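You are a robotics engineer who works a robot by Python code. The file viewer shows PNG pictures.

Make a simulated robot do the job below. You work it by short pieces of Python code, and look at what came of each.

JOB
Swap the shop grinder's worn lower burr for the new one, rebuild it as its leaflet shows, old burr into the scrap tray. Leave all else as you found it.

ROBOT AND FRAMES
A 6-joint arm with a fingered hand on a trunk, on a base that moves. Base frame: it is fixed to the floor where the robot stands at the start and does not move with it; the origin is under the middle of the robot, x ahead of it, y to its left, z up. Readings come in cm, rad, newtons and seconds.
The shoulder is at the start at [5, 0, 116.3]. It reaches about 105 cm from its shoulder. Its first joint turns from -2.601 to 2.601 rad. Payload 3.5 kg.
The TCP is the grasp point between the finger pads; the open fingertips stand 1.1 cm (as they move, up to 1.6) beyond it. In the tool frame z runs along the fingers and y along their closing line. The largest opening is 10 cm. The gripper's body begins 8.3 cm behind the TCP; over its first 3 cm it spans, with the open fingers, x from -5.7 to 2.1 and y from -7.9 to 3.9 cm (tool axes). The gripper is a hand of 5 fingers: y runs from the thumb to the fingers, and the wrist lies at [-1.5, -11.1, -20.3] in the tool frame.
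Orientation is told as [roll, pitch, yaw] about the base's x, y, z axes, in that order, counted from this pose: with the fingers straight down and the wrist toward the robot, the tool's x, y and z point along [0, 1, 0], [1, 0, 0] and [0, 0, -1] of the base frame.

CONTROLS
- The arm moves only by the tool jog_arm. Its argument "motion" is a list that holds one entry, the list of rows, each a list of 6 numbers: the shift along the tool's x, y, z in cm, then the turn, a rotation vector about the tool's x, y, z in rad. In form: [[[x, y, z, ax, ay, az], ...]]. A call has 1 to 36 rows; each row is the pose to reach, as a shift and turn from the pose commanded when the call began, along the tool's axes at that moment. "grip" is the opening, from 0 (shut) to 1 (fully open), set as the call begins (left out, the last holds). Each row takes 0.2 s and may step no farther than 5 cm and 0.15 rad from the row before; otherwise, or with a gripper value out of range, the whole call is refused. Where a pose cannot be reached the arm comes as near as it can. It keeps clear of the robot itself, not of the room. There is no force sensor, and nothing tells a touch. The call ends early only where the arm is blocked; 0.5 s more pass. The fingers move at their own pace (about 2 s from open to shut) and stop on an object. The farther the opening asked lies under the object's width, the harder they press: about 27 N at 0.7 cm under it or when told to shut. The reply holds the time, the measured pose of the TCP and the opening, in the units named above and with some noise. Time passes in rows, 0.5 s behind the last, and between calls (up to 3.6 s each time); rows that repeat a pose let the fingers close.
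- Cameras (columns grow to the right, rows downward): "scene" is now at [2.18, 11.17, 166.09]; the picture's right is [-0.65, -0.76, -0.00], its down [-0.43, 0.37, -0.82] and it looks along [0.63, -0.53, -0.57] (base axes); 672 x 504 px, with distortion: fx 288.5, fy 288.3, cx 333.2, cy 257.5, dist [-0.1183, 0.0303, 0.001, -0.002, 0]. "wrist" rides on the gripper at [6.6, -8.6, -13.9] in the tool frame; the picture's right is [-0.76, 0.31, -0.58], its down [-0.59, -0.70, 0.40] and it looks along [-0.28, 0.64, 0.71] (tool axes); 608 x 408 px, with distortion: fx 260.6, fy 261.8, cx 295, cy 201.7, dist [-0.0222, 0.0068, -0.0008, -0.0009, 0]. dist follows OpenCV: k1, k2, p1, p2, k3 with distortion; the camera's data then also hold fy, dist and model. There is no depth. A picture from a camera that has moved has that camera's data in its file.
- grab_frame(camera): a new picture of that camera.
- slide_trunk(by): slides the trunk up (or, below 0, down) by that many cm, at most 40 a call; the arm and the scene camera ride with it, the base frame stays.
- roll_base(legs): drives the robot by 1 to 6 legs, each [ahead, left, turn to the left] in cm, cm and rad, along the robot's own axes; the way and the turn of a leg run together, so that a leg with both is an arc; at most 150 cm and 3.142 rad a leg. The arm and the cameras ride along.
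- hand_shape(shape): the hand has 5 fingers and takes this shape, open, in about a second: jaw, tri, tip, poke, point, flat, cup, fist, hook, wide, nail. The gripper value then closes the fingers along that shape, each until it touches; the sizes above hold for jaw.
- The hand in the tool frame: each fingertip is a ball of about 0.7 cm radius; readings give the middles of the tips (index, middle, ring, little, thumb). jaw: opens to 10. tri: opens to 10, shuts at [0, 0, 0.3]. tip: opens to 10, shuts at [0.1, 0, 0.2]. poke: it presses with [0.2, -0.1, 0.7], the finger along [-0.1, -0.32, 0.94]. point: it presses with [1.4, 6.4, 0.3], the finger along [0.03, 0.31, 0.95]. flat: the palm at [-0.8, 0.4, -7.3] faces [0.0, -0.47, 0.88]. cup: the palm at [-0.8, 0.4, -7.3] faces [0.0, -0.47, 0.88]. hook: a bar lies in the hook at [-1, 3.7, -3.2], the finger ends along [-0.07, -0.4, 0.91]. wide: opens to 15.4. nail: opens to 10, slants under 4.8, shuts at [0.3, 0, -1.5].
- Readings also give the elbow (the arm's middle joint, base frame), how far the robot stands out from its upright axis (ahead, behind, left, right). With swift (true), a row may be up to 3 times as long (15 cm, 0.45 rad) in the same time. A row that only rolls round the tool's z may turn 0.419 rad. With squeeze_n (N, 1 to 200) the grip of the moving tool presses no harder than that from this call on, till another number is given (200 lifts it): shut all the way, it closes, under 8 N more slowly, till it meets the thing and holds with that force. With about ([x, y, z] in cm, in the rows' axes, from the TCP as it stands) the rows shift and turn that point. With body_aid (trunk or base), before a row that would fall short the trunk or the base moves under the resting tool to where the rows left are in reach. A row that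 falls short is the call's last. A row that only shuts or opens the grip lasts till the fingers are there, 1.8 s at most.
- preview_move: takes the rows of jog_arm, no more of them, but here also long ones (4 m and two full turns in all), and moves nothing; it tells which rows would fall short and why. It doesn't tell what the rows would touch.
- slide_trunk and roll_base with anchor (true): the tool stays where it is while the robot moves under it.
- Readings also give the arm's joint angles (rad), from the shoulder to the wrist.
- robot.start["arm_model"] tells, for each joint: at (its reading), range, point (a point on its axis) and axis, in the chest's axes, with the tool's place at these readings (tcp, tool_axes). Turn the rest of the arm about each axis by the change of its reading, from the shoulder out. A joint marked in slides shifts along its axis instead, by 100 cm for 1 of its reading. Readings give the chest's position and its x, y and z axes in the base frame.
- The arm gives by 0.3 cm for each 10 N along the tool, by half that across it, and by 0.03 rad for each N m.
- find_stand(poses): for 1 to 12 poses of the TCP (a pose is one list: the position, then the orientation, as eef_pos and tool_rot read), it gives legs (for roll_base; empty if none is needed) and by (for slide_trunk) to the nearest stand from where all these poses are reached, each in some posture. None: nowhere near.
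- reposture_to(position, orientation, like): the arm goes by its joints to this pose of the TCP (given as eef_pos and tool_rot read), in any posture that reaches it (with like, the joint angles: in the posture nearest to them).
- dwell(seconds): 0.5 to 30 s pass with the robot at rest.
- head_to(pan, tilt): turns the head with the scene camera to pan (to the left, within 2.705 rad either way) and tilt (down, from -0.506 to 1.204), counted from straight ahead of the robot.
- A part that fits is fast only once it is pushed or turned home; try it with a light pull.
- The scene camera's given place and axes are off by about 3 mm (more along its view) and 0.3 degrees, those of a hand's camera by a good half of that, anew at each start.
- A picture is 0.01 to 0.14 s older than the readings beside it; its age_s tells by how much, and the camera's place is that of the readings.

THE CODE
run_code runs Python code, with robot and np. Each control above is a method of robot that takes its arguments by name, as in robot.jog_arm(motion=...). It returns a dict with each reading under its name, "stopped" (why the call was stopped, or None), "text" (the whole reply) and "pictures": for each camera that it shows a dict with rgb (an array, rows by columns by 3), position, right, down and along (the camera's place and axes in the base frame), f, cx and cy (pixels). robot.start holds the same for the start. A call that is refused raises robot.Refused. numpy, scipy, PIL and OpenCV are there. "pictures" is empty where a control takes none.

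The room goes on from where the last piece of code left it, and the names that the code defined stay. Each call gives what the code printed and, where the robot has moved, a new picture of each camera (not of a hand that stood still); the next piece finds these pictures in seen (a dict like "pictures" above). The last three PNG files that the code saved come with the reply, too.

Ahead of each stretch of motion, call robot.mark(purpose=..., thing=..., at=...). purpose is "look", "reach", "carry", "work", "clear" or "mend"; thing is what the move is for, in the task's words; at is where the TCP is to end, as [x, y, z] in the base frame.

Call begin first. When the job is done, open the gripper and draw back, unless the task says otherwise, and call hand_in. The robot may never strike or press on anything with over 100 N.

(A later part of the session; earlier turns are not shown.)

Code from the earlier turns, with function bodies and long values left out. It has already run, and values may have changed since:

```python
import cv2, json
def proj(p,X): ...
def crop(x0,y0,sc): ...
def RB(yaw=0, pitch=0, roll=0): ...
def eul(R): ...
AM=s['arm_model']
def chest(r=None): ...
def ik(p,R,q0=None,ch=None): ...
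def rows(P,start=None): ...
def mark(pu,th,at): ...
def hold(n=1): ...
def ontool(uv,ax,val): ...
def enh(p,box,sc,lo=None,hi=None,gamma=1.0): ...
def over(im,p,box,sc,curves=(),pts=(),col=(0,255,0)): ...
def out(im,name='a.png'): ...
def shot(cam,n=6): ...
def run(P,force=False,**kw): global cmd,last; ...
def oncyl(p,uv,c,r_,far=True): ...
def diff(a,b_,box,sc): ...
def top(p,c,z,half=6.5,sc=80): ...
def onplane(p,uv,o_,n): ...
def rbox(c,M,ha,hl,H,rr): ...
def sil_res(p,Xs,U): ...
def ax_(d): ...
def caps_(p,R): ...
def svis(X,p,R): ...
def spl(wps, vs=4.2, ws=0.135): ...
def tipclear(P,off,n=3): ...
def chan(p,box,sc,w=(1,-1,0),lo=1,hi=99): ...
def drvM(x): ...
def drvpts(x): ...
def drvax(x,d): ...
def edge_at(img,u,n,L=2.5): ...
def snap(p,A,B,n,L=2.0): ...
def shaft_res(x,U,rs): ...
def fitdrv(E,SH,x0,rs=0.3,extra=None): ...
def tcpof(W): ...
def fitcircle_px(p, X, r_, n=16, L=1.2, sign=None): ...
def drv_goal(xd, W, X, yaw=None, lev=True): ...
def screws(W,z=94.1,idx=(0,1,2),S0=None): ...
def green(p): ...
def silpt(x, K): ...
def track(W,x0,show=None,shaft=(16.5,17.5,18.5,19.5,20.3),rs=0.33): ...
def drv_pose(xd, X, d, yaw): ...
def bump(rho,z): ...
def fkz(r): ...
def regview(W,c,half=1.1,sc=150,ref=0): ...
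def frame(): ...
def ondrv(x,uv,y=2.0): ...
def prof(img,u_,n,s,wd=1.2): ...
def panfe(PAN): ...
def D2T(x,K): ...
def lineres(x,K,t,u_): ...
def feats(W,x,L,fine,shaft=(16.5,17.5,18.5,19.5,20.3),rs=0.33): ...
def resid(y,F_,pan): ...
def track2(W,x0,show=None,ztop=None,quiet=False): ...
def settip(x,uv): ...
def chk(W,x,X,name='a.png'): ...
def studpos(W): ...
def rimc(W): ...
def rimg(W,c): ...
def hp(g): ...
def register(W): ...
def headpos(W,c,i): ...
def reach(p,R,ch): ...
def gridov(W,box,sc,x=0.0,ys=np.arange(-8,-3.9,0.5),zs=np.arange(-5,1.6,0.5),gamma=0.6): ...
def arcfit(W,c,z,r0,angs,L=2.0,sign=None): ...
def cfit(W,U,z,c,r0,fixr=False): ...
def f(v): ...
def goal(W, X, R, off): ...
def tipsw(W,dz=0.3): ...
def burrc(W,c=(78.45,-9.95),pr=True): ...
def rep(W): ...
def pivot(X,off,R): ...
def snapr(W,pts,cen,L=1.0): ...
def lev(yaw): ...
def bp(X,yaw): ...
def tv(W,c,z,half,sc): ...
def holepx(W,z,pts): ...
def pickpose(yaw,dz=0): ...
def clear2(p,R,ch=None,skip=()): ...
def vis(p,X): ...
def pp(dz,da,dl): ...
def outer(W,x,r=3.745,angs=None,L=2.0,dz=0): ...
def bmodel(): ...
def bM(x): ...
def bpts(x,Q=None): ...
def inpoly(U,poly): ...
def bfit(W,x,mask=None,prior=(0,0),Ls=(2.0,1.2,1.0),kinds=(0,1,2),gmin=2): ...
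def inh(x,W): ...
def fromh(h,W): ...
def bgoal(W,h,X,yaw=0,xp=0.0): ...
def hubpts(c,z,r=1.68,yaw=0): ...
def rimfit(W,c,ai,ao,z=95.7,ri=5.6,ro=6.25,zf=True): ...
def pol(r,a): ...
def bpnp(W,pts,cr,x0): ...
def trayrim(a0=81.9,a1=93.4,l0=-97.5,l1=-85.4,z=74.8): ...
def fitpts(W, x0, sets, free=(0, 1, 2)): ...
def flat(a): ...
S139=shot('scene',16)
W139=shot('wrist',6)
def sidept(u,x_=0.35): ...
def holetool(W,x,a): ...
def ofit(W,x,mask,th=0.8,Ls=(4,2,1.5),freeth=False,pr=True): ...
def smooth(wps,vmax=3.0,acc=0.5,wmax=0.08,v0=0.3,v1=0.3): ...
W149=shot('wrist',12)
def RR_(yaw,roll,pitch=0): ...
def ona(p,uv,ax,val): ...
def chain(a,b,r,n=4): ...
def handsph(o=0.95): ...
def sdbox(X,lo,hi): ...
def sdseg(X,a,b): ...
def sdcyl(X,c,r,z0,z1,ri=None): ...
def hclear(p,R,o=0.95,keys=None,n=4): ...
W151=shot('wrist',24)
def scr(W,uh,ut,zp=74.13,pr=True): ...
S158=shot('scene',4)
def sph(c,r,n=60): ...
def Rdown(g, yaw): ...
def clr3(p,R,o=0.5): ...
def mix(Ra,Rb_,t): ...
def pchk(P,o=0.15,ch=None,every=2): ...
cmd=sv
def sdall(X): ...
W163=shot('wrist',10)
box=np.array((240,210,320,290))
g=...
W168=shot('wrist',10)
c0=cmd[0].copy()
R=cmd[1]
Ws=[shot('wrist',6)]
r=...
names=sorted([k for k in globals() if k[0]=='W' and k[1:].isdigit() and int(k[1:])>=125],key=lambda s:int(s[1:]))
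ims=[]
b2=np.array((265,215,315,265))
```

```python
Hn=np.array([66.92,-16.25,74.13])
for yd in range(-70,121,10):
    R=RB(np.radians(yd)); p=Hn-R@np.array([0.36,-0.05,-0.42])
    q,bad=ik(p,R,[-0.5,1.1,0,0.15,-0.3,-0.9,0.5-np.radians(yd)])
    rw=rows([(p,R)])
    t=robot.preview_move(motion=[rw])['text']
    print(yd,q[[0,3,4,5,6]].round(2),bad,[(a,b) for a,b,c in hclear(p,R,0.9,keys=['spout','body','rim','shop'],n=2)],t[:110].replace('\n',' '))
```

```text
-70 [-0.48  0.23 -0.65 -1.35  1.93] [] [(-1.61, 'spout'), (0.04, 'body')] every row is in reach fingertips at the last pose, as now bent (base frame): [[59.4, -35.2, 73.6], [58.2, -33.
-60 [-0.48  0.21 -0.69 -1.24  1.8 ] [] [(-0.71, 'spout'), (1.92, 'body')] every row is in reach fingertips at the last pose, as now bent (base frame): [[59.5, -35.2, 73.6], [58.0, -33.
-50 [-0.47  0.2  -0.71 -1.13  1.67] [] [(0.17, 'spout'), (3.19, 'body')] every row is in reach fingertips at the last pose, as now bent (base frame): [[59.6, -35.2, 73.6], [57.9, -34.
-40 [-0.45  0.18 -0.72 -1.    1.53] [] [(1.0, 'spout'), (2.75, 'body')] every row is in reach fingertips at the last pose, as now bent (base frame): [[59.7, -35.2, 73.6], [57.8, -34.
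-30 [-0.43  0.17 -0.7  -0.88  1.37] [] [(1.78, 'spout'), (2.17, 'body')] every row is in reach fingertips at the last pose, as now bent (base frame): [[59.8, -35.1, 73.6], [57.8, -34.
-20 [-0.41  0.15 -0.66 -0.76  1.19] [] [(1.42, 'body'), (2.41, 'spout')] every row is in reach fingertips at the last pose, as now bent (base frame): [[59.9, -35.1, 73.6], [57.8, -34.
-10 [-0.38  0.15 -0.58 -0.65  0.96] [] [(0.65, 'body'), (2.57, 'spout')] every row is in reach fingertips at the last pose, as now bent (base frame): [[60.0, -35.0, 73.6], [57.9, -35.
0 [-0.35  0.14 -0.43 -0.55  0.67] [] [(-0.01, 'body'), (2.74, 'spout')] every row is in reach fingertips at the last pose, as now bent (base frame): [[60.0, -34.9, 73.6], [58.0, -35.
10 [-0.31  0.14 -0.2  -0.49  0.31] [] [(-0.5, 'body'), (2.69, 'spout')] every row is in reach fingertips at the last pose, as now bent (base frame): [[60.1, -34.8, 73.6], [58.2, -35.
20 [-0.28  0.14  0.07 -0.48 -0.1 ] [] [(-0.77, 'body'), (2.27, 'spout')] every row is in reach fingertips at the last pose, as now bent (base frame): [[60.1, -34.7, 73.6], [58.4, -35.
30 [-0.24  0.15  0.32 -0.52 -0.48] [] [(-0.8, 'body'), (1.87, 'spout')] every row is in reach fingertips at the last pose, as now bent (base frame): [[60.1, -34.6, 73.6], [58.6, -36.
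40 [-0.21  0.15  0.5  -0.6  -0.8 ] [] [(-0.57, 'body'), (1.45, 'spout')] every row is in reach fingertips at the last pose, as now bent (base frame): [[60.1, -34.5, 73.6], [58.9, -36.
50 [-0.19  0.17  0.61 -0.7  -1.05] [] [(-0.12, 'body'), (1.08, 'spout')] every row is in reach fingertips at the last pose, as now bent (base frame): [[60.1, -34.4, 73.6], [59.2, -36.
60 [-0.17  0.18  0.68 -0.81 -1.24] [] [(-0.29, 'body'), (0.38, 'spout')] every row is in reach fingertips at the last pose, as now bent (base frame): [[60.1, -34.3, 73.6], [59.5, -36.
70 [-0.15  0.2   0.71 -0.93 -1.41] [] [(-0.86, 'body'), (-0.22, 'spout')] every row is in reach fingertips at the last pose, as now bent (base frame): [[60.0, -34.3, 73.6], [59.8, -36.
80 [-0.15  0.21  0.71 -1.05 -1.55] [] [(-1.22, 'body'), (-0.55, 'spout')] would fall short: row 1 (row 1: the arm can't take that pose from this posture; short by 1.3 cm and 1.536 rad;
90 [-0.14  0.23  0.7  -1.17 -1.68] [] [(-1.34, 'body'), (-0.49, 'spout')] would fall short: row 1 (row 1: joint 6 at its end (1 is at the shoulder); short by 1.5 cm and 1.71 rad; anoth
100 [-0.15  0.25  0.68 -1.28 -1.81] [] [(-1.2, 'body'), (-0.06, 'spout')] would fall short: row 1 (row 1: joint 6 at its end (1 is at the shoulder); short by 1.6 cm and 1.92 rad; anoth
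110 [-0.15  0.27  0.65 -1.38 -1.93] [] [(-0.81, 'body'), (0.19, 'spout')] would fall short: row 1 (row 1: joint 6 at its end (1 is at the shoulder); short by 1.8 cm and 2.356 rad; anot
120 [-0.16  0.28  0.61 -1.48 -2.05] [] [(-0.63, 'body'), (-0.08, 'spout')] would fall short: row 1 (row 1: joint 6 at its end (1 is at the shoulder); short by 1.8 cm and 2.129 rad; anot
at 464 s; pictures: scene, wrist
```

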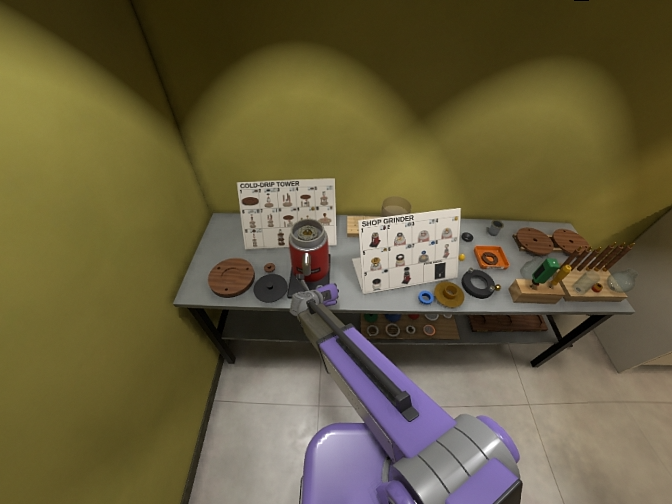

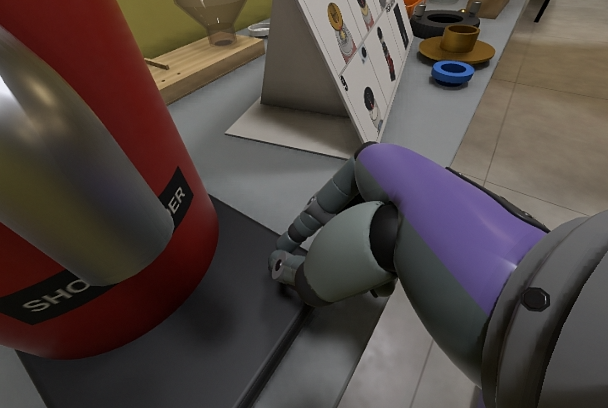

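```python
RV=RB(np.radians(-45),0,0.03)
p1=np.array([66.3,-17.6,78.0])
P=smooth([((66.3,-16.9,77.3),mix(cmd[1],RV,0.3)),(p1,RV)],vmax=2,acc=0.5,wmax=0.13)
pchk(P,o=1.0)
mark('mend','dropped screw on the foot plate',p1)
r=run(P)
r=robot.hand_shape(shape='nail'); last=r; print(r['fingertips'])
W169=shot('wrist',10)
uv=proj(W169,[66.92,-16.25,74.58]); print(uv)
b4=np.array((int(uv[0])-25,int(uv[1])-25,int(uv[0])+25,int(uv[1])+25)); print(b4); out(enh(W169,b4,18,gamma=0.7))
```

```text
0 [ 66.5 -16.3  76.1] [-0.52  1.07  0.13 -1.06 -0.89  2.65] [] [(2.55, 'plate'), (2.86, 'spout'), (4.19, 'bench')]
2 [ 66.3 -16.7  76.9] [-0.5   1.1   0.13 -0.97 -0.9   2.43] [] [(2.74, 'spout'), (3.42, 'plate'), (5.52, 'bench')]
4 [ 66.3 -17.1  77.5] [-0.47  1.15  0.13 -0.85 -0.94  2.09] [] [(2.61, 'spout'), (4.04, 'plate'), (5.99, 'body')]
6 [ 66.3 -17.4  77.8] [-0.46  1.19  0.15 -0.75 -1.01  1.78] [] [(2.44, 'spout'), (4.37, 'plate'), (5.6, 'body')]
8 [ 66.3 -17.6  78. ] [-0.45  1.21  0.16 -0.71 -1.06  1.61] [] [(2.34, 'spout'), (4.57, 'plate'), (4.6, 'body')]
9 [ 66.3 -17.6  78. ] [-0.45  1.21  0.16 -0.7  -1.07  1.57] [] [(2.32, 'spout'), (4.36, 'body'), (4.61, 'plate')]
t 466.3 pos [ 66.28  -17.568  77.91 ] err [-0.02   0.032 -0.09 ] rerr [ 1.  3. -4.] gap 0.02 q [-0.449, 1.208, 0.0, 0.161, -0.698, -1.075, 1.573]
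[[0.02, 5.33, 0.01], [-0.88, -1.28, -3.32], [-2.32, -1.67, -4.31], [-3.25, -1.55, -5.15], [0.04, -5.36, 0.5]]
[247.727 259.682]
[222 234 272 284]
at 467 s; pictures: scene, wrist, a.png
```

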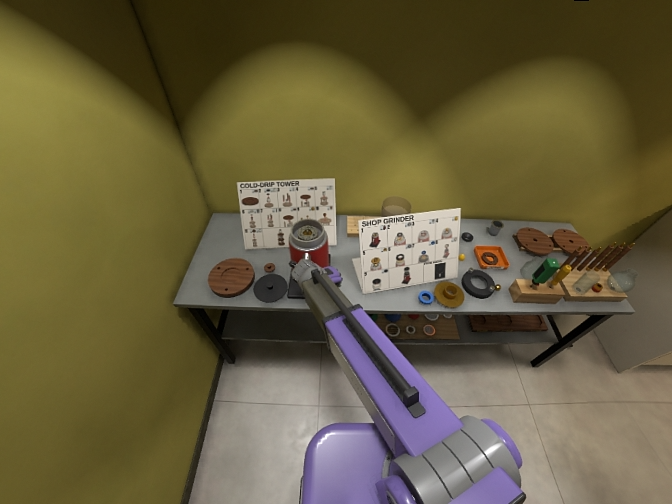

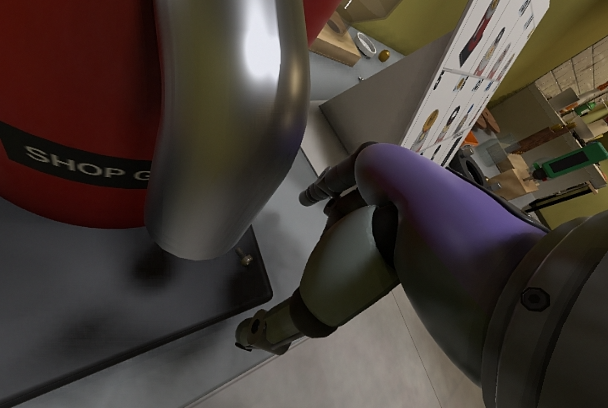

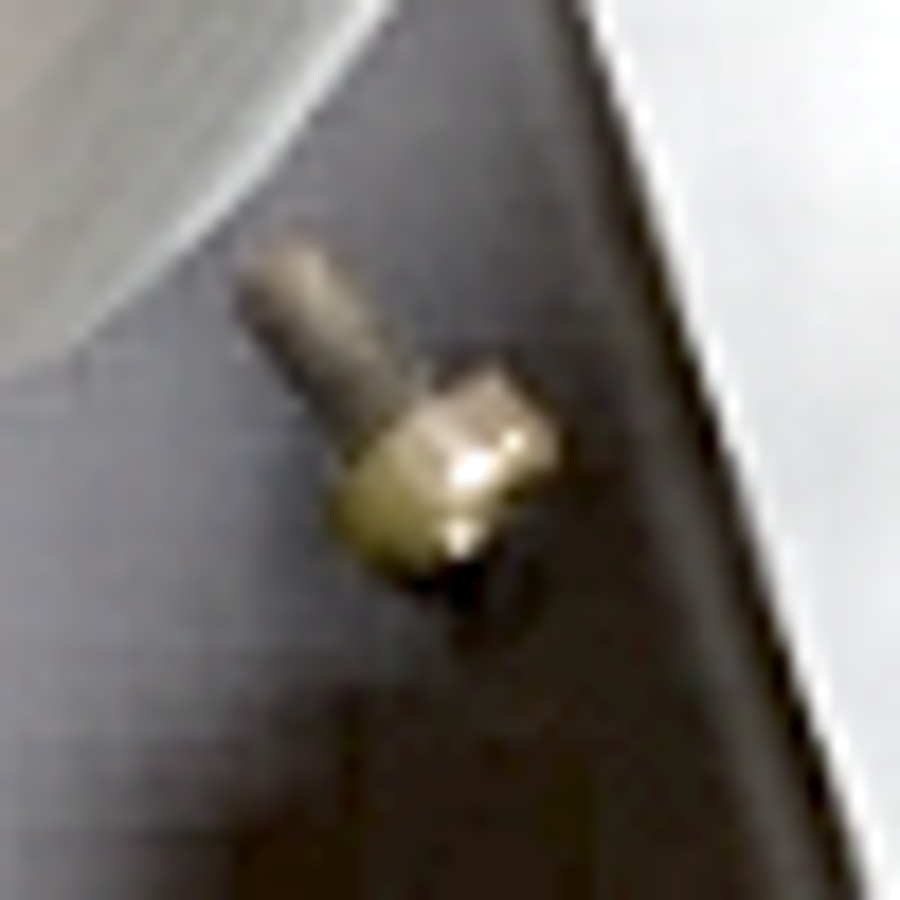

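```python
c_=crop(222,234,18)
Hd,Tp=scr(W169,c_(452,485),c_(283,278),zp=74.16)
out(tv(W169,Hd,74.2,3,120))
for yd in (-55,-50,-45,-40):
  for rho in (0,0.1,0.2):
    R=RB(np.radians(yd),0,rho); p=np.array([Hd[0],Hd[1]-0.2,74.13])-R@np.array([0.36,-0.05,-0.42])
    print(yd,rho,hclear(p,R,0.5,keys=['spout','body','rim','shop'],n=2))
```

```text
head [ 66.887 -16.147  74.58 ] tip [ 67.907 -15.788  74.36 ] len 1.1 dir 19.0 | tool [ 1.226 -0.637  3.495] [ 2.194 -0.17   3.743]
-55 0 [(-0.18, 'spout', [-1.5, -5.0, -13.0]), (2.83, 'body', [6.9, -9.2, -14.6])]
-55 0.1 [(0.49, 'spout', [5.1, -8.4, -14.3]), (3.67, 'body', [6.9, -9.2, -14.6])]
-55 0.2 [(0.74, 'spout', [6.6, -8.6, -13.9]), (4.65, 'body', [6.9, -9.2, -14.6])]
-50 0 [(0.25, 'spout', [-1.5, -5.0, -13.0]), (3.28, 'body', [0.8, 2.5, -9.0])]
-50 0.1 [(0.89, 'spout', [5.1, -8.4, -14.3]), (4.13, 'body', [0.8, 2.5, -9.0])]
-50 0.2 [(1.12, 'spout', [6.6, -8.6, -13.9]), (4.76, 'body', [0.4, 1.2, -1.5])]
-45 0 [(0.68, 'spout', [-1.5, -5.0, -13.0]), (3.05, 'body', [0.8, 2.5, -9.0])]
-45 0.1 [(1.28, 'spout', [6.6, -8.6, -13.9]), (3.91, 'body', [0.8, 2.5, -9.0])]
-45 0.2 [(1.55, 'spout', [6.6, -8.6, -13.9]), (4.37, 'body', [0.6, 4.8, -3.9])]
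-40 0 [(1.09, 'spout', [-1.5, -5.0, -13.0]), (2.84, 'body', [0.8, 2.5, -9.0])]
-40 0.1 [(1.67, 'spout', [6.6, -8.6, -13.9]), (3.6, 'body', [0.6, 4.8, -3.9])]
-40 0.2 [(2.03, 'spout', [6.6, -8.6, -13.9]), (3.94, 'body', [0.6, 4.8, -3.9])]
at 467 s; pictures: a.png
```

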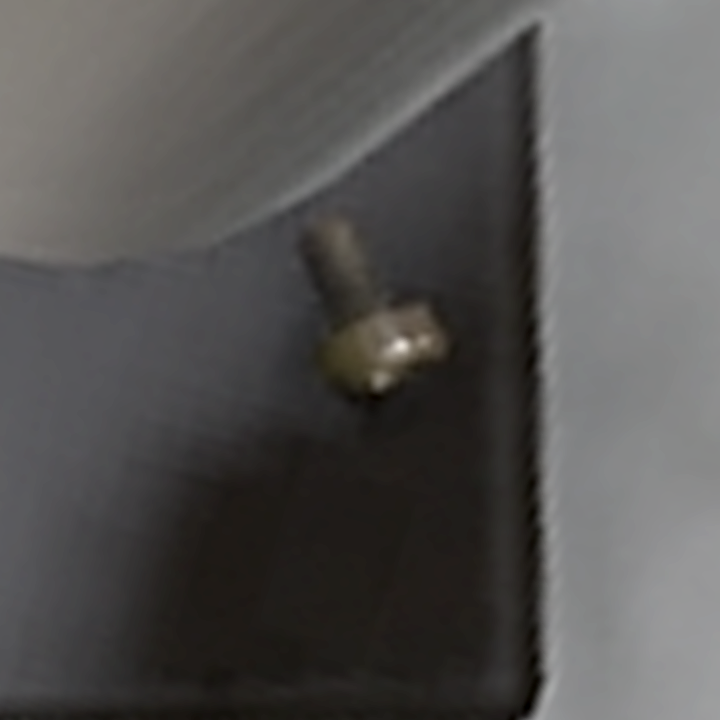

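```python
RV=RB(np.radians(-50),0,0.1)
X=np.array([Hd[0],Hd[1],74.13])
p,R=goal(W169,X+[0,0,0.55],RV,[0.33,-0.1,-0.42])
c0=cmd[0].copy()
P=hold(3)+smooth([((c0+p)/2+[0,0,0.3],mix(cmd[1],R,0.6)),(p,R)],vmax=0.7,acc=0.15)
print(len(P)); pchk(P,o=0.8,every=4)
r=run(P,grip=0.16,squeeze_n=5); print(r['fingertips'])
W170=shot('wrist',10); box=np.array((250,200,330,280)); out(enh(W170,box,12,gamma=0.6)); print(tcpof(W170)[0])
```

```text
11
0 [ 66.3 -17.6  78. ] [-0.45  1.21  0.16 -0.7  -1.07  1.57] [] [(2.32, 'spout'), (4.36, 'body'), (4.61, 'plate')]
4 [ 66.4 -17.3  77.3] [-0.45  1.2   0.16 -0.7  -1.07  1.61] [] [(2.05, 'spout'), (3.87, 'plate'), (4.32, 'body')]
8 [ 66.6 -16.6  75. ] [-0.46  1.17  0.17 -0.72 -1.04  1.72] [] [(1.57, 'plate'), (1.58, 'spout'), (3.67, 'bench')]
10 [ 66.6 -16.5  74.2] [-0.46  1.15  0.18 -0.73 -1.04  1.74] [] [(0.8, 'plate'), (1.24, 'spout'), (2.9, 'bench')]
t 472.0 pos [ 66.554 -16.485  74.32 ] err [-0.076 -0.026  0.124] rerr [ 1.  5. -0.] gap 1.67 q [-0.463, 1.155, 0.0, 0.178, -0.724, -1.04, 1.735]
[[0.23, 1.61, -1.5], [-0.88, -1.27, -3.18], [-2.36, -1.7, -4.13], [-3.41, -1.56, -4.79], [0.2, -1.6, -1.52]]
[ 66.739 -16.604  74.504]
at 472 s; pictures: scene, wrist, a.png
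```

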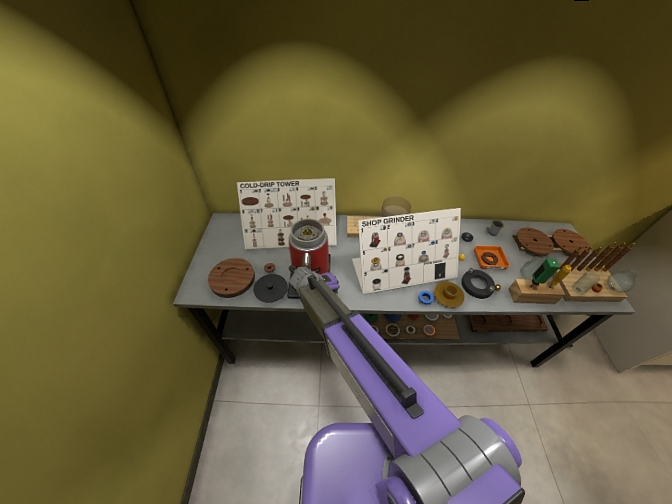

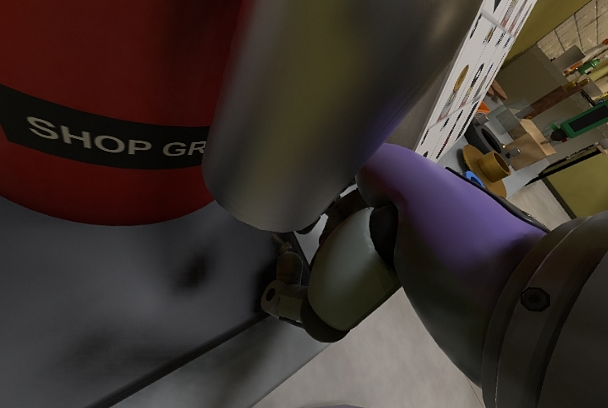

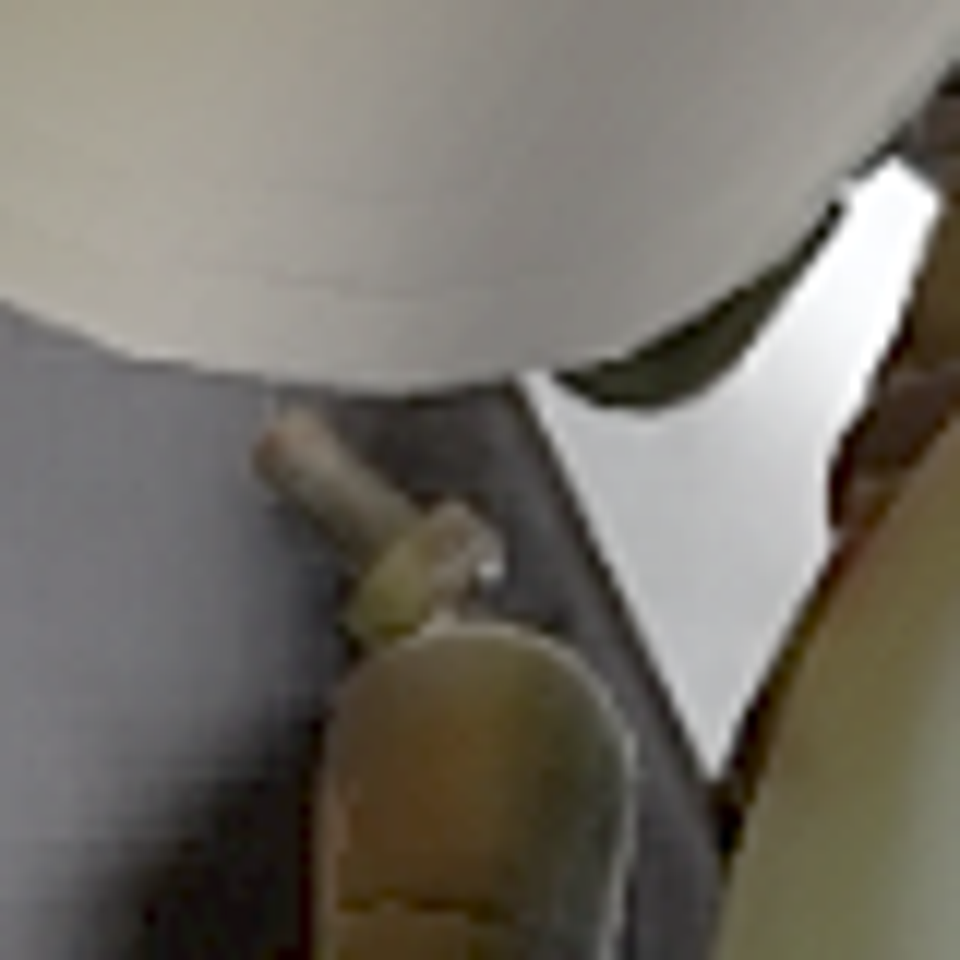

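```python
c_=crop(250,200,12)
Hd,Tp=scr(W170,c_(432,580),c_(287,442),zp=74.16)
X=np.array([Hd[0],Hd[1],74.13])
p,R=goal(W170,X+[0,0,-0.12],RV,[0.36,-0.1,-0.42]); print(p-cmd[0])
c0=cmd[0].copy()
r=run([(c0+(p-c0)*[1,1,0.45],R),(c0+(p-c0)*[1,1,0.8],R),(p,R)]); print(r['fingertips'])
W171=shot('wrist',10); out(enh(W171,box,12,gamma=0.6)); print(tcpof(W171)[0])
```

```text
head [ 66.919 -16.343  74.58 ] tip [ 67.941 -15.982  74.36 ] len 1.11 dir 19.0 | tool [ 0.312 -0.084 -0.046] [1.3   0.301 0.268]
[ 0.002 -0.019 -0.948]
t 472.9 pos [ 66.65 -16.53  73.5 ] err [ 0.019 -0.052  0.252] rerr [-1.  2.  4.] gap 1.67 q [-0.464, 1.141, 0.0, 0.18, -0.737, -1.026, 1.754]
[[0.21, 1.45, -1.49], [-0.88, -1.27, -3.18], [-2.36, -1.7, -4.13], [-3.41, -1.56, -4.79], [0.23, -1.63, -1.6]]
[ 66.678 -16.502  73.729]
at 473 s; pictures: scene, wrist, a.png
```

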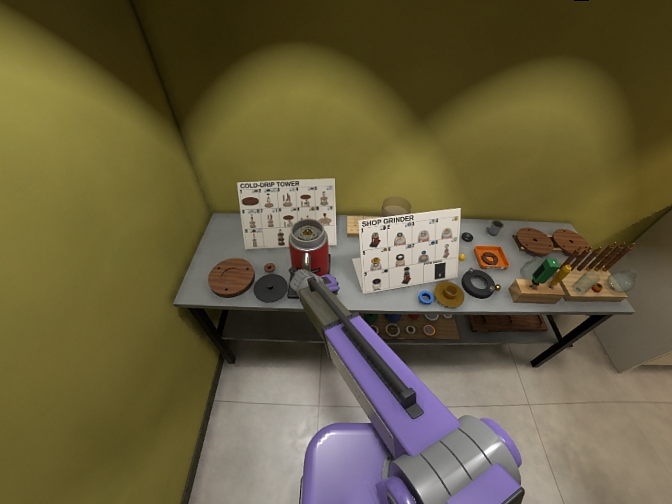

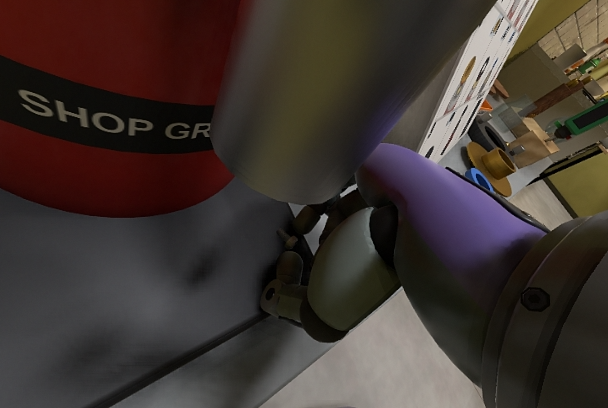

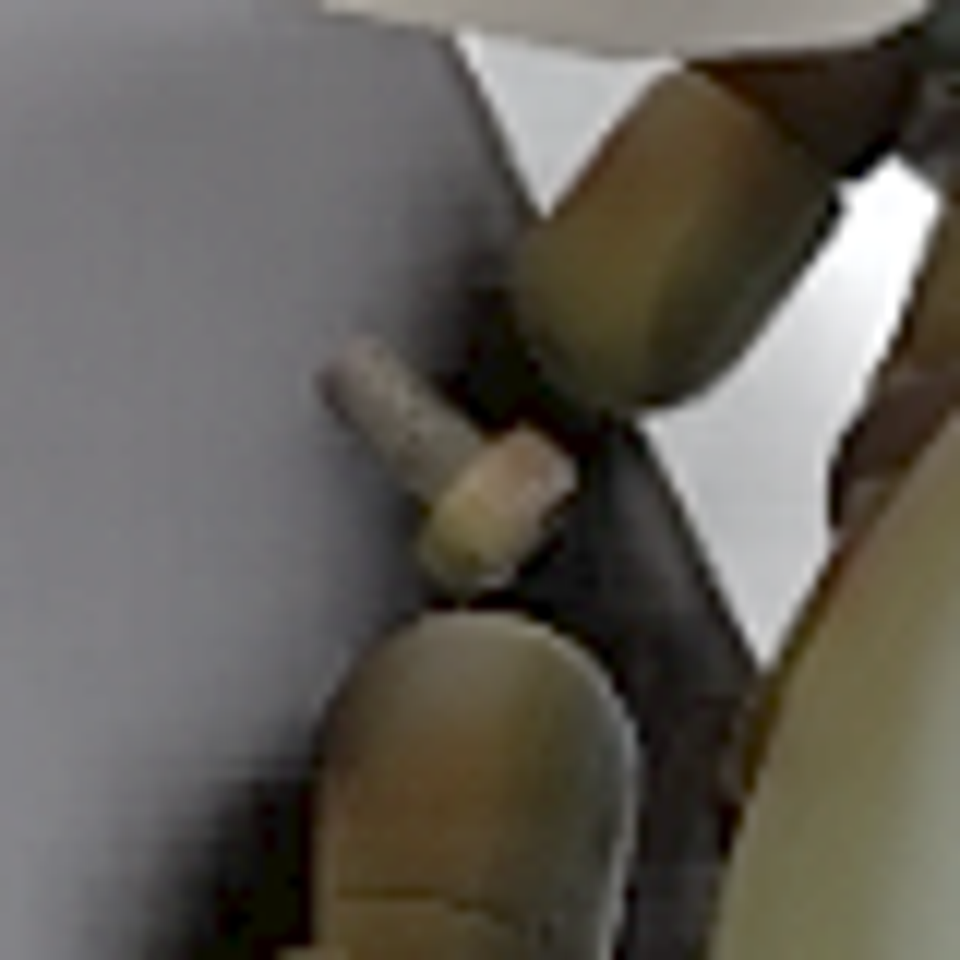

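```python
Hd,Tp=scr(W171,c_(498,508),c_(352,372),zp=74.16)
p=cmd[0]+[0,0,-0.1]; R=cmd[1]
r=run([(p,R)]*7,grip=0.02,squeeze_n=5); print(r['fingertips'])
W172=shot('wrist',10); out(enh(W172,box,12,gamma=0.6)); print(tcpof(W172)[0])
```

```text
head [ 66.982 -16.288  74.58 ] tip [ 67.973 -15.943  74.36 ] len 1.07 dir 19.0 | tool [ 0.456  0.035 -0.808] [ 1.408  0.411 -0.487]
t 474.8 pos [ 66.443 -16.466  73.32 ] err [-0.188  0.012  0.172] rerr [-1.  2.  4.] gap 0.23 q [-0.466, 1.14, 0.0, 0.18, -0.738, -1.025, 1.756]
[[0.36, 0.85, -1.59], [-0.81, -1.17, -3.33], [-2.24, -1.75, -4.08], [-3.23, -1.6, -5.14], [0.34, -0.85, -1.59]]
[ 66.506 -16.446  73.448]
at 475 s; pictures: scene, wrist, a.png
```

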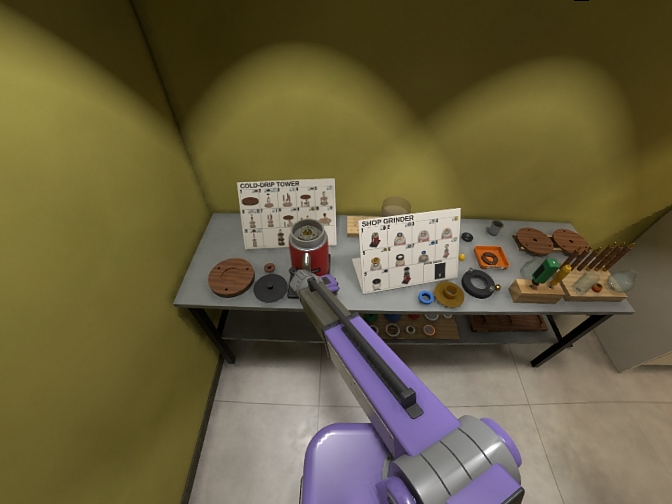

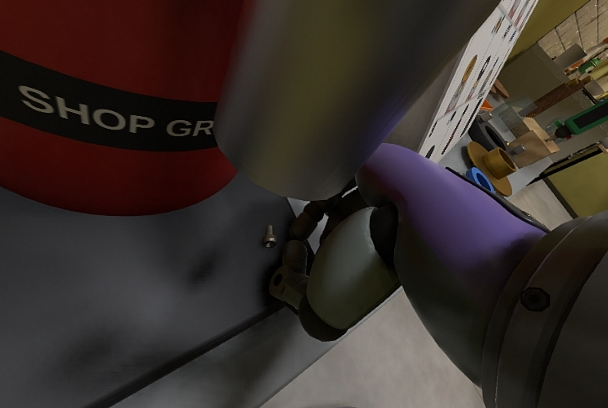

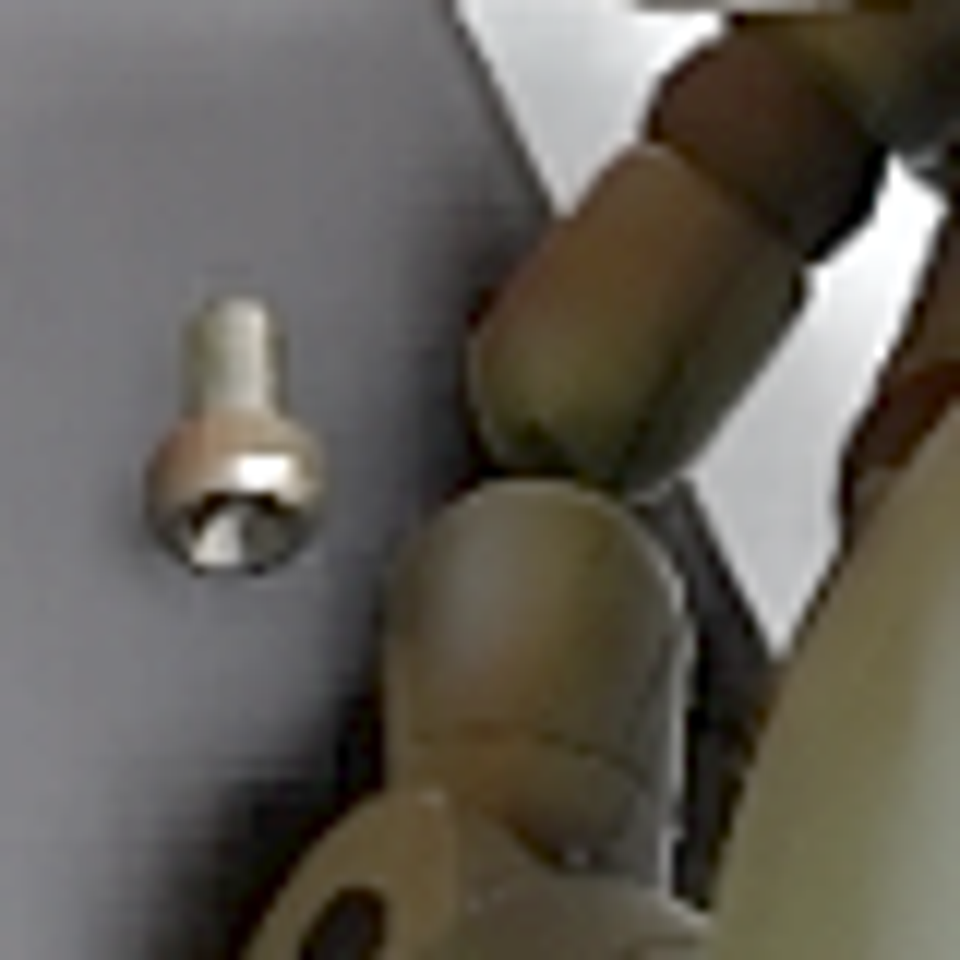

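```python
Hd,Tp=scr(W172,c_(235,490),c_(235,322),zp=74.16)
a=enh(W169,(225,305,285,365),8,gamma=0.5); b=enh(W169,(290,170,350,230),8,gamma=0.5)
c=enh(W163,(252,250,312,310),8,gamma=0.8); d=enh(W139,(260,210,320,270),8,gamma=0.8)
e=enh(W151,(255,240,315,300),8,gamma=0.8); f=enh(W149,(260,210,320,270),8,gamma=0.6)
out(np.vstack([np.hstack([a,b,c]),np.hstack([d,e,f])]))
```

```text
head [ 67.295 -14.612  74.58 ] tip [ 68.176 -15.153  74.36 ] len 1.06 dir -32.0 | tool [ 1.895 -0.889 -0.944] [ 2.193  0.092 -0.69 ]
at 475 s; pictures: a.png
```

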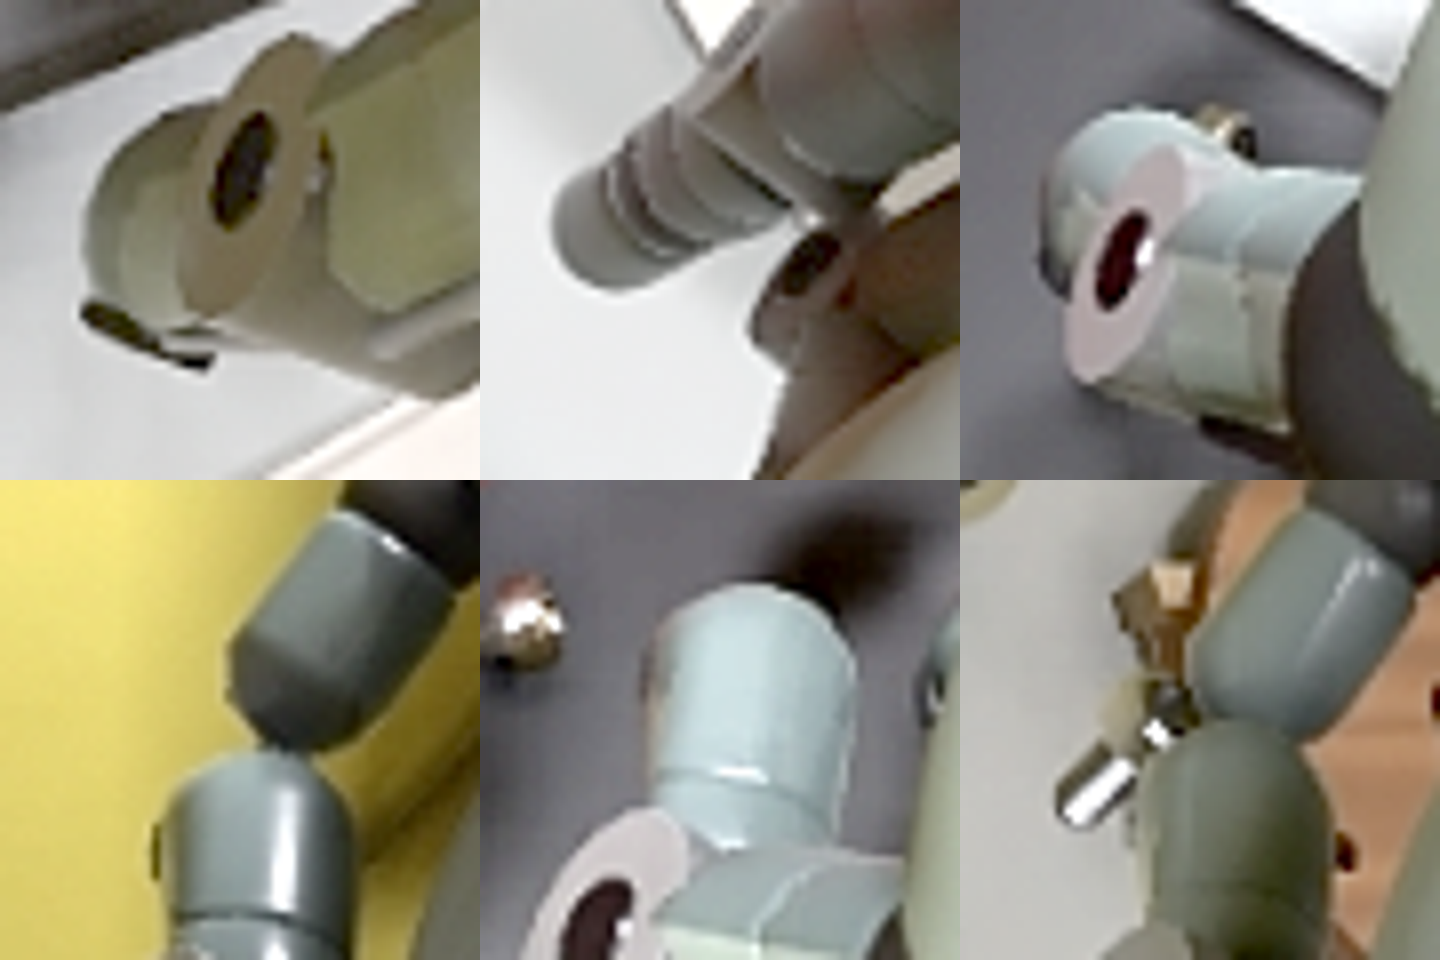

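```python
for z in (-0.7,-0.55,-0.4):
    print(z,'thumb',ontool((279.2,252.3),2,z),'index',ontool((288.2,236),2,z))
b5=(272,228,302,264)
ims=[enh(globals()[k],b5,13,gamma=0.7) for k in ('W137','W138','W139','W140','W150','W162','W161','W172')]
out(np.vstack([np.hstack(ims[:4]),np.hstack(ims[4:])]))
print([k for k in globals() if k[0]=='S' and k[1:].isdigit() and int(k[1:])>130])
```

```text
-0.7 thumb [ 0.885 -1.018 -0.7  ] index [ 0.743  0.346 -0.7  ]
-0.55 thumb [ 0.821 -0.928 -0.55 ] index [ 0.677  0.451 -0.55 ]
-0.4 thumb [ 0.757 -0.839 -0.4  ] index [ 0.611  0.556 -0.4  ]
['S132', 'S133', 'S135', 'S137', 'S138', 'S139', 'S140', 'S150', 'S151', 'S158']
at 475 s; pictures: a.png
```

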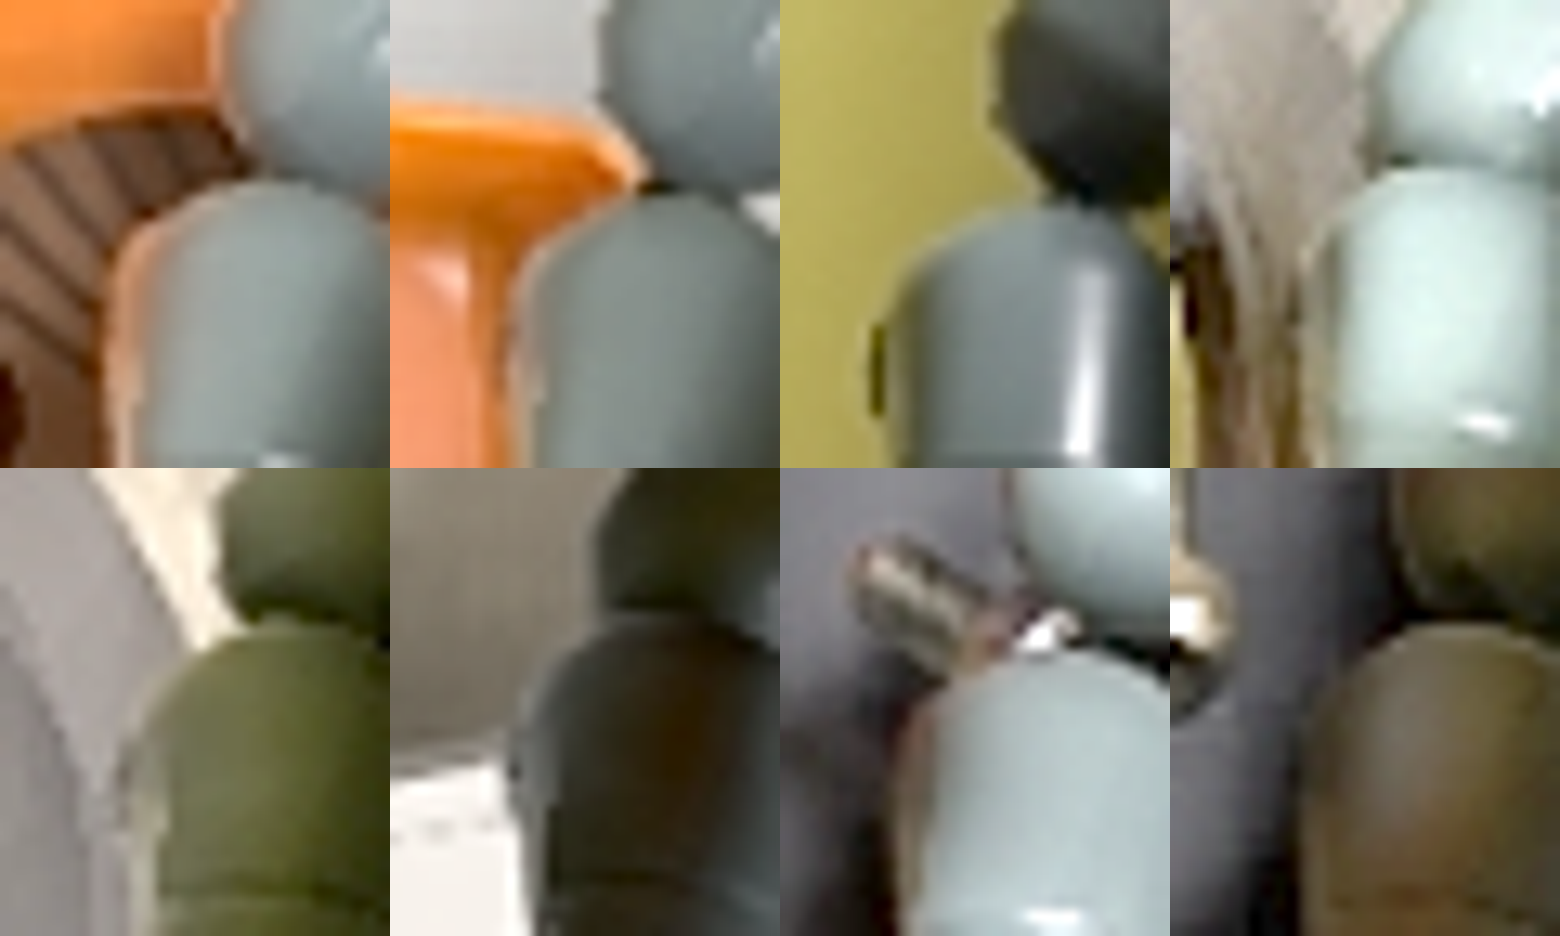

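```python
pt,Rt=tcpof(W139); X=pt+Rt@[0.35,0,-1.2]; uv=proj(S139,X); print(uv,np.linalg.norm(X-S139['position']),Rt.T@(S139['position']-X)/np.linalg.norm(X-S139['position']))
b=np.array((int(uv[0])-30,int(uv[1])-30,int(uv[0])+30,int(uv[1])+30))
im=enh(S139,b,15,gamma=0.7)
out(over(im,S139,b,15,[],[pt+Rt@[0.4,0.8,-1.6],pt+Rt@[0.3,-0.8,-1.6],pt]))
print(S158['position'],chest()[0],AM['range'])
```

```text
[324.477 166.185] 53.322291053572606 [ 0.836  0.185 -0.517]
[  1.59  -21.421 168.73 ] [ -1.324 -38.554 120.87 ] [[-2.56563, 2.56563], [0.66323, 2.40855], [0.0, 0.0], [0.0, 0.33161], [-2.86234, 2.86234], [-2.00713, 2.00713], [-3.00197, 3.00197]]
at 475 s; pictures: a.png
```

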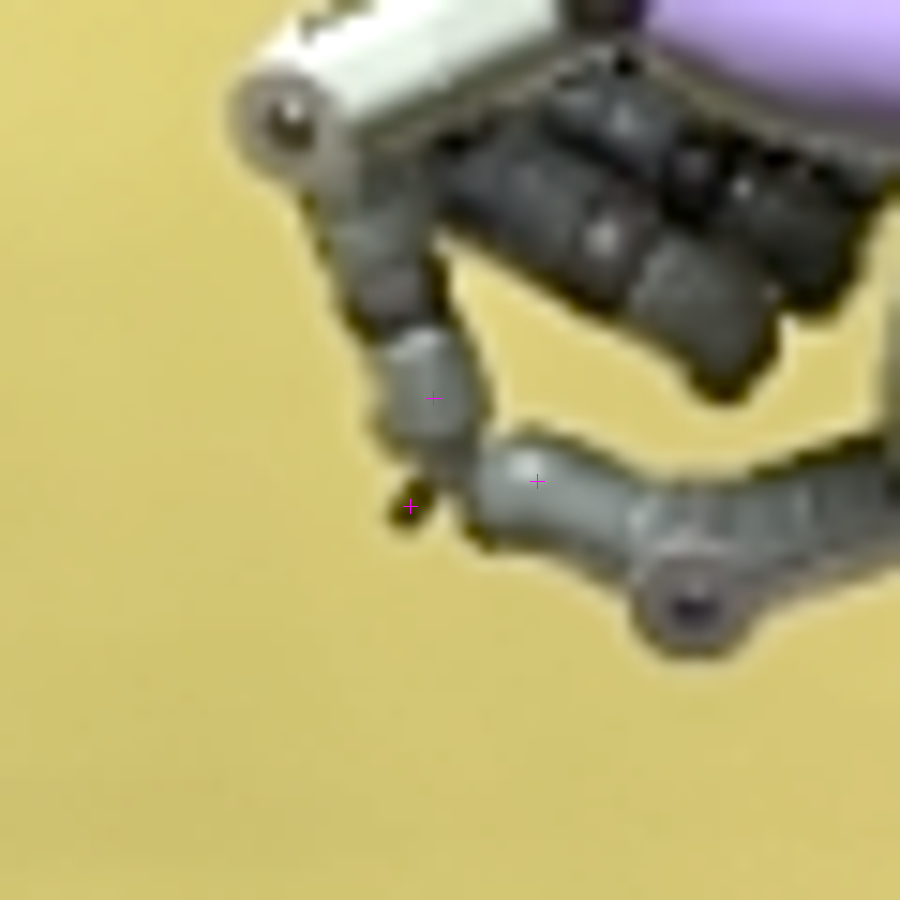

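```python
def u2(d): return np.array([np.cos(np.radians(d)),np.sin(np.radians(d)),0])
H0=np.array([67.295,-14.612,74.13])
def npose(X,yd,rho,lev=None,off=(0.35,-0.1,-1.58),pitch=0):
    R=RB(np.radians(yd),pitch,rho)
    lev=0.97*np.cos(rho)+0.55*abs(np.sin(rho)) if lev is None else lev
    return np.array([X[0],X[1],X[2]+lev])-R@np.array(off),R
for yd in (-45,-40,-35,-30):
  for rho in (0.2,0.35,0.5):
    S_=H0+1.45*u2(yd+90); E_=H0-1.6*u2(yd+90)
    print(yd,rho,[[(a,b) for a,b,c in hclear(*npose(X+[0,0,dz],yd,rho),0.15,keys=['spout','body'],n=2)] for X,dz in ((S_,1.1),(S_,0),(E_,0))])
for yd in (-50,-45,-40,-35,-30):
    print(yd,hclear(*npose(H0-2.45*u2(52),yd,0),0.6,keys=['spout','body'],n=2))
print(H0-2.45*u2(52))
```

```text
-45 0.2 [[(-0.46, 'spout'), (1.13, 'body')], [(-0.21, 'spout'), (1.1, 'body')], [(2.31, 'spout'), (4.15, 'body')]]
-45 0.35 [[(0.48, 'spout'), (1.45, 'body')], [(0.79, 'spout'), (1.42, 'body')], [(3.16, 'spout'), (4.47, 'body')]]
-45 0.5 [[(1.25, 'spout'), (1.76, 'body')], [(1.73, 'body'), (1.77, 'spout')], [(4.43, 'spout'), (4.75, 'body')]]
-40 0.2 [[(-0.13, 'spout'), (0.72, 'body')], [(0.09, 'spout'), (0.69, 'body')], [(2.64, 'spout'), (3.73, 'body')]]
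-40 0.35 [[(0.79, 'spout'), (1.04, 'body')], [(1.01, 'body'), (1.09, 'spout')], [(3.54, 'spout'), (4.05, 'body')]]
-40 0.5 [[(1.34, 'body'), (1.56, 'spout')], [(1.31, 'body'), (2.07, 'spout')], [(4.35, 'body'), (4.77, 'spout')]]
-35 0.2 [[(0.19, 'spout'), (0.32, 'body')], [(0.29, 'body'), (0.38, 'spout')], [(2.99, 'spout'), (3.3, 'body')]]
-35 0.35 [[(0.64, 'body'), (1.1, 'spout')], [(0.61, 'body'), (1.39, 'spout')], [(3.62, 'body'), (3.92, 'spout')]]
-35 0.5 [[(0.93, 'body'), (1.86, 'spout')], [(0.9, 'body'), (2.36, 'spout')], [(3.92, 'body'), (5.05, 'spout')]]
-30 0.2 [[(-0.06, 'body'), (0.51, 'spout')], [(-0.09, 'body'), (0.67, 'spout')], [(2.86, 'body'), (3.37, 'spout')]]
-30 0.35 [[(0.25, 'body'), (1.41, 'spout')], [(0.22, 'body'), (1.68, 'spout')], [(3.18, 'body'), (4.31, 'spout')]]
-30 0.5 [[(0.54, 'body'), (2.16, 'spout')], [(0.51, 'body'), (2.64, 'spout')], [(3.47, 'body'), (5.33, 'spout')]]
-50 [(1.13, 'spout', [5.1, -8.4, -14.3]), (4.24, 'body', [0.8, 2.5, -9.0])]
-45 [(1.63, 'spout', [5.1, -8.4, -14.3]), (4.01, 'body', [0.8, 2.5, -9.0])]
-40 [(2.03, 'spout', [-1.5, -5.0, -13.0]), (3.8, 'body', [0.8, 2.5, -9.0])]
-35 [(2.41, 'spout', [-1.5, -5.0, -13.0]), (3.52, 'body', [0.9, 4.6, -8.0])]
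-30 [(2.78, 'spout', [-1.5, -5.0, -13.0]), (3.13, 'body', [0.9, 4.6, -8.0])]
[ 65.787 -16.543  74.13 ]
at 475 s; pictures: none, as the robot has not moved
```

```python
TH_=(0.2,-2.1,-1.5)
def thp(a,l,dz,yd=-45,rho=0.2): return npose((a,l,74.13+dz),yd,rho,off=TH_)
pt,Rt=tcpof(W172); dlt=cmd[0]-pt; dlt[2]=-0.2; print(dlt)
wp=[thp(66.2,-14.6,1.3),thp(67.0,-13.4,1.3),thp(67.18,-13.2,0.15)]
wp=[(p+dlt,R) for p,R in wp]
P=[(cmd[0]+[0,0,0.7],cmd[1])]; sv=cmd; cmd=list(P[0]); P+=smooth(wp,vmax=0.7,acc=0.2); cmd=sv
for p,R in P: print(p.round(2),hclear(p,R,1.3,n=3))
```

```text
[ 0.126 -0.032 -0.2  ]
[ 66.63 -16.48  73.85] [(0.45, 'plate', [0.2, -2.1, -1.5]), (1.12, 'spout', [5.1, -8.4, -14.3]), (2.55, 'bench', [0.2, -2.1, -1.5])]
[ 66.89 -16.46  74.1 ] [(0.7, 'plate', [0.2, -2.1, -1.5]), (1.19, 'spout', [5.1, -8.4, -14.3]), (2.8, 'bench', [0.2, -2.1, -1.5])]
[ 67.26 -16.36  74.46] [(1.06, 'plate', [0.2, -2.1, -1.5]), (1.31, 'spout', [6.6, -8.6, -13.9]), (3.16, 'bench', [0.2, -2.1, -1.5])]
[ 67.76 -16.12  74.76] [(1.37, 'plate', [0.2, -2.1, -1.5]), (1.53, 'spout', [6.6, -8.6, -13.9]), (3.47, 'bench', [0.2, -2.1, -1.5])]
[ 68.21 -15.67  74.78] [(1.09, 'spout', [0.2, -4.2, -6.8]), (1.39, 'plate', [0.2, -2.1, -1.5]), (2.84, 'body', [0.6, 5.2, -3.9])]
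[ 68.53 -15.11  74.78] [(0.49, 'spout', [0.2, -4.2, -6.8]), (1.39, 'plate', [0.2, -2.1, -1.5]), (2.2, 'body', [0.6, 5.2, -3.9])]
[ 68.79 -14.72  74.51] [(0.09, 'spout', [0.2, -3.9, -8.2]), (1.12, 'plate', [0.2, -2.1, -1.5]), (1.72, 'body', [0.6, 5.2, -3.9])]
[ 68.85 -14.66  73.99] [(0.11, 'spout', [0.2, -3.9, -8.2]), (0.6, 'plate', [0.2, -2.1, -1.5]), (1.62, 'body', [0.6, 5.2, -3.9])]
[ 68.86 -14.64  73.63] [(0.21, 'spout', [0.2, -3.9, -8.2]), (0.24, 'plate', [0.2, -2.1, -1.5]), (1.59, 'body', [0.6, 5.2, -3.9])]
at 475 s; pictures: none, as the robot has not moved
```

```python
wp=[thp(66.2,-14.6,1.3,rho=0.3),thp(67.0,-13.4,1.3,rho=0.45),thp(67.18,-13.2,0.05,rho=0.45)]
wp=[(p+dlt,R) for p,R in wp]
P=[(cmd[0]+[0,0,0.7],cmd[1])]; sv=cmd; cmd=list(P[0]); P+=smooth(wp,vmax=0.7,acc=0.2); cmd=sv
cl=[hclear(p,R,1.3,keys=['spout','body'],n=1)[0][0] for p,R in P]; print(cl)
if min(cl)>0.8:
    mark('mend','dropped screw on the foot plate',P[-1][0])
    r=run(P,grip=0.24); print(r['fingertips'])
    W173=shot('wrist',10); box2=np.array((240,210,320,290)); out(over(enh(W173,box2,12,gamma=0.6),W173,box2,12,[],[[67.295,-14.612,74.58]])); pt,Rt=tcpof(W173); print(pt+Rt@TH_)
```

```text
[1.12, 1.2, 1.38, 1.73, 2.01, 1.72, 1.48, 1.49, 1.68, 1.68]
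t 477.4 pos [ 69.137 -14.364  73.77 ] err [0.013 0.018 0.115] rerr [-1.  2. -2.] gap 2.58 q [-0.431, 1.086, 0.0, 0.155, -0.862, -0.646, 1.988]
[[0.29, 1.97, -1.43], [-0.81, -1.16, -3.21], [-2.39, -1.67, -4.15], [-3.23, -1.58, -4.95], [0.26, -2.0, -1.51]]
[ 67.212 -13.368  75.371]
at 477 s; pictures: scene, wrist, a.png
```

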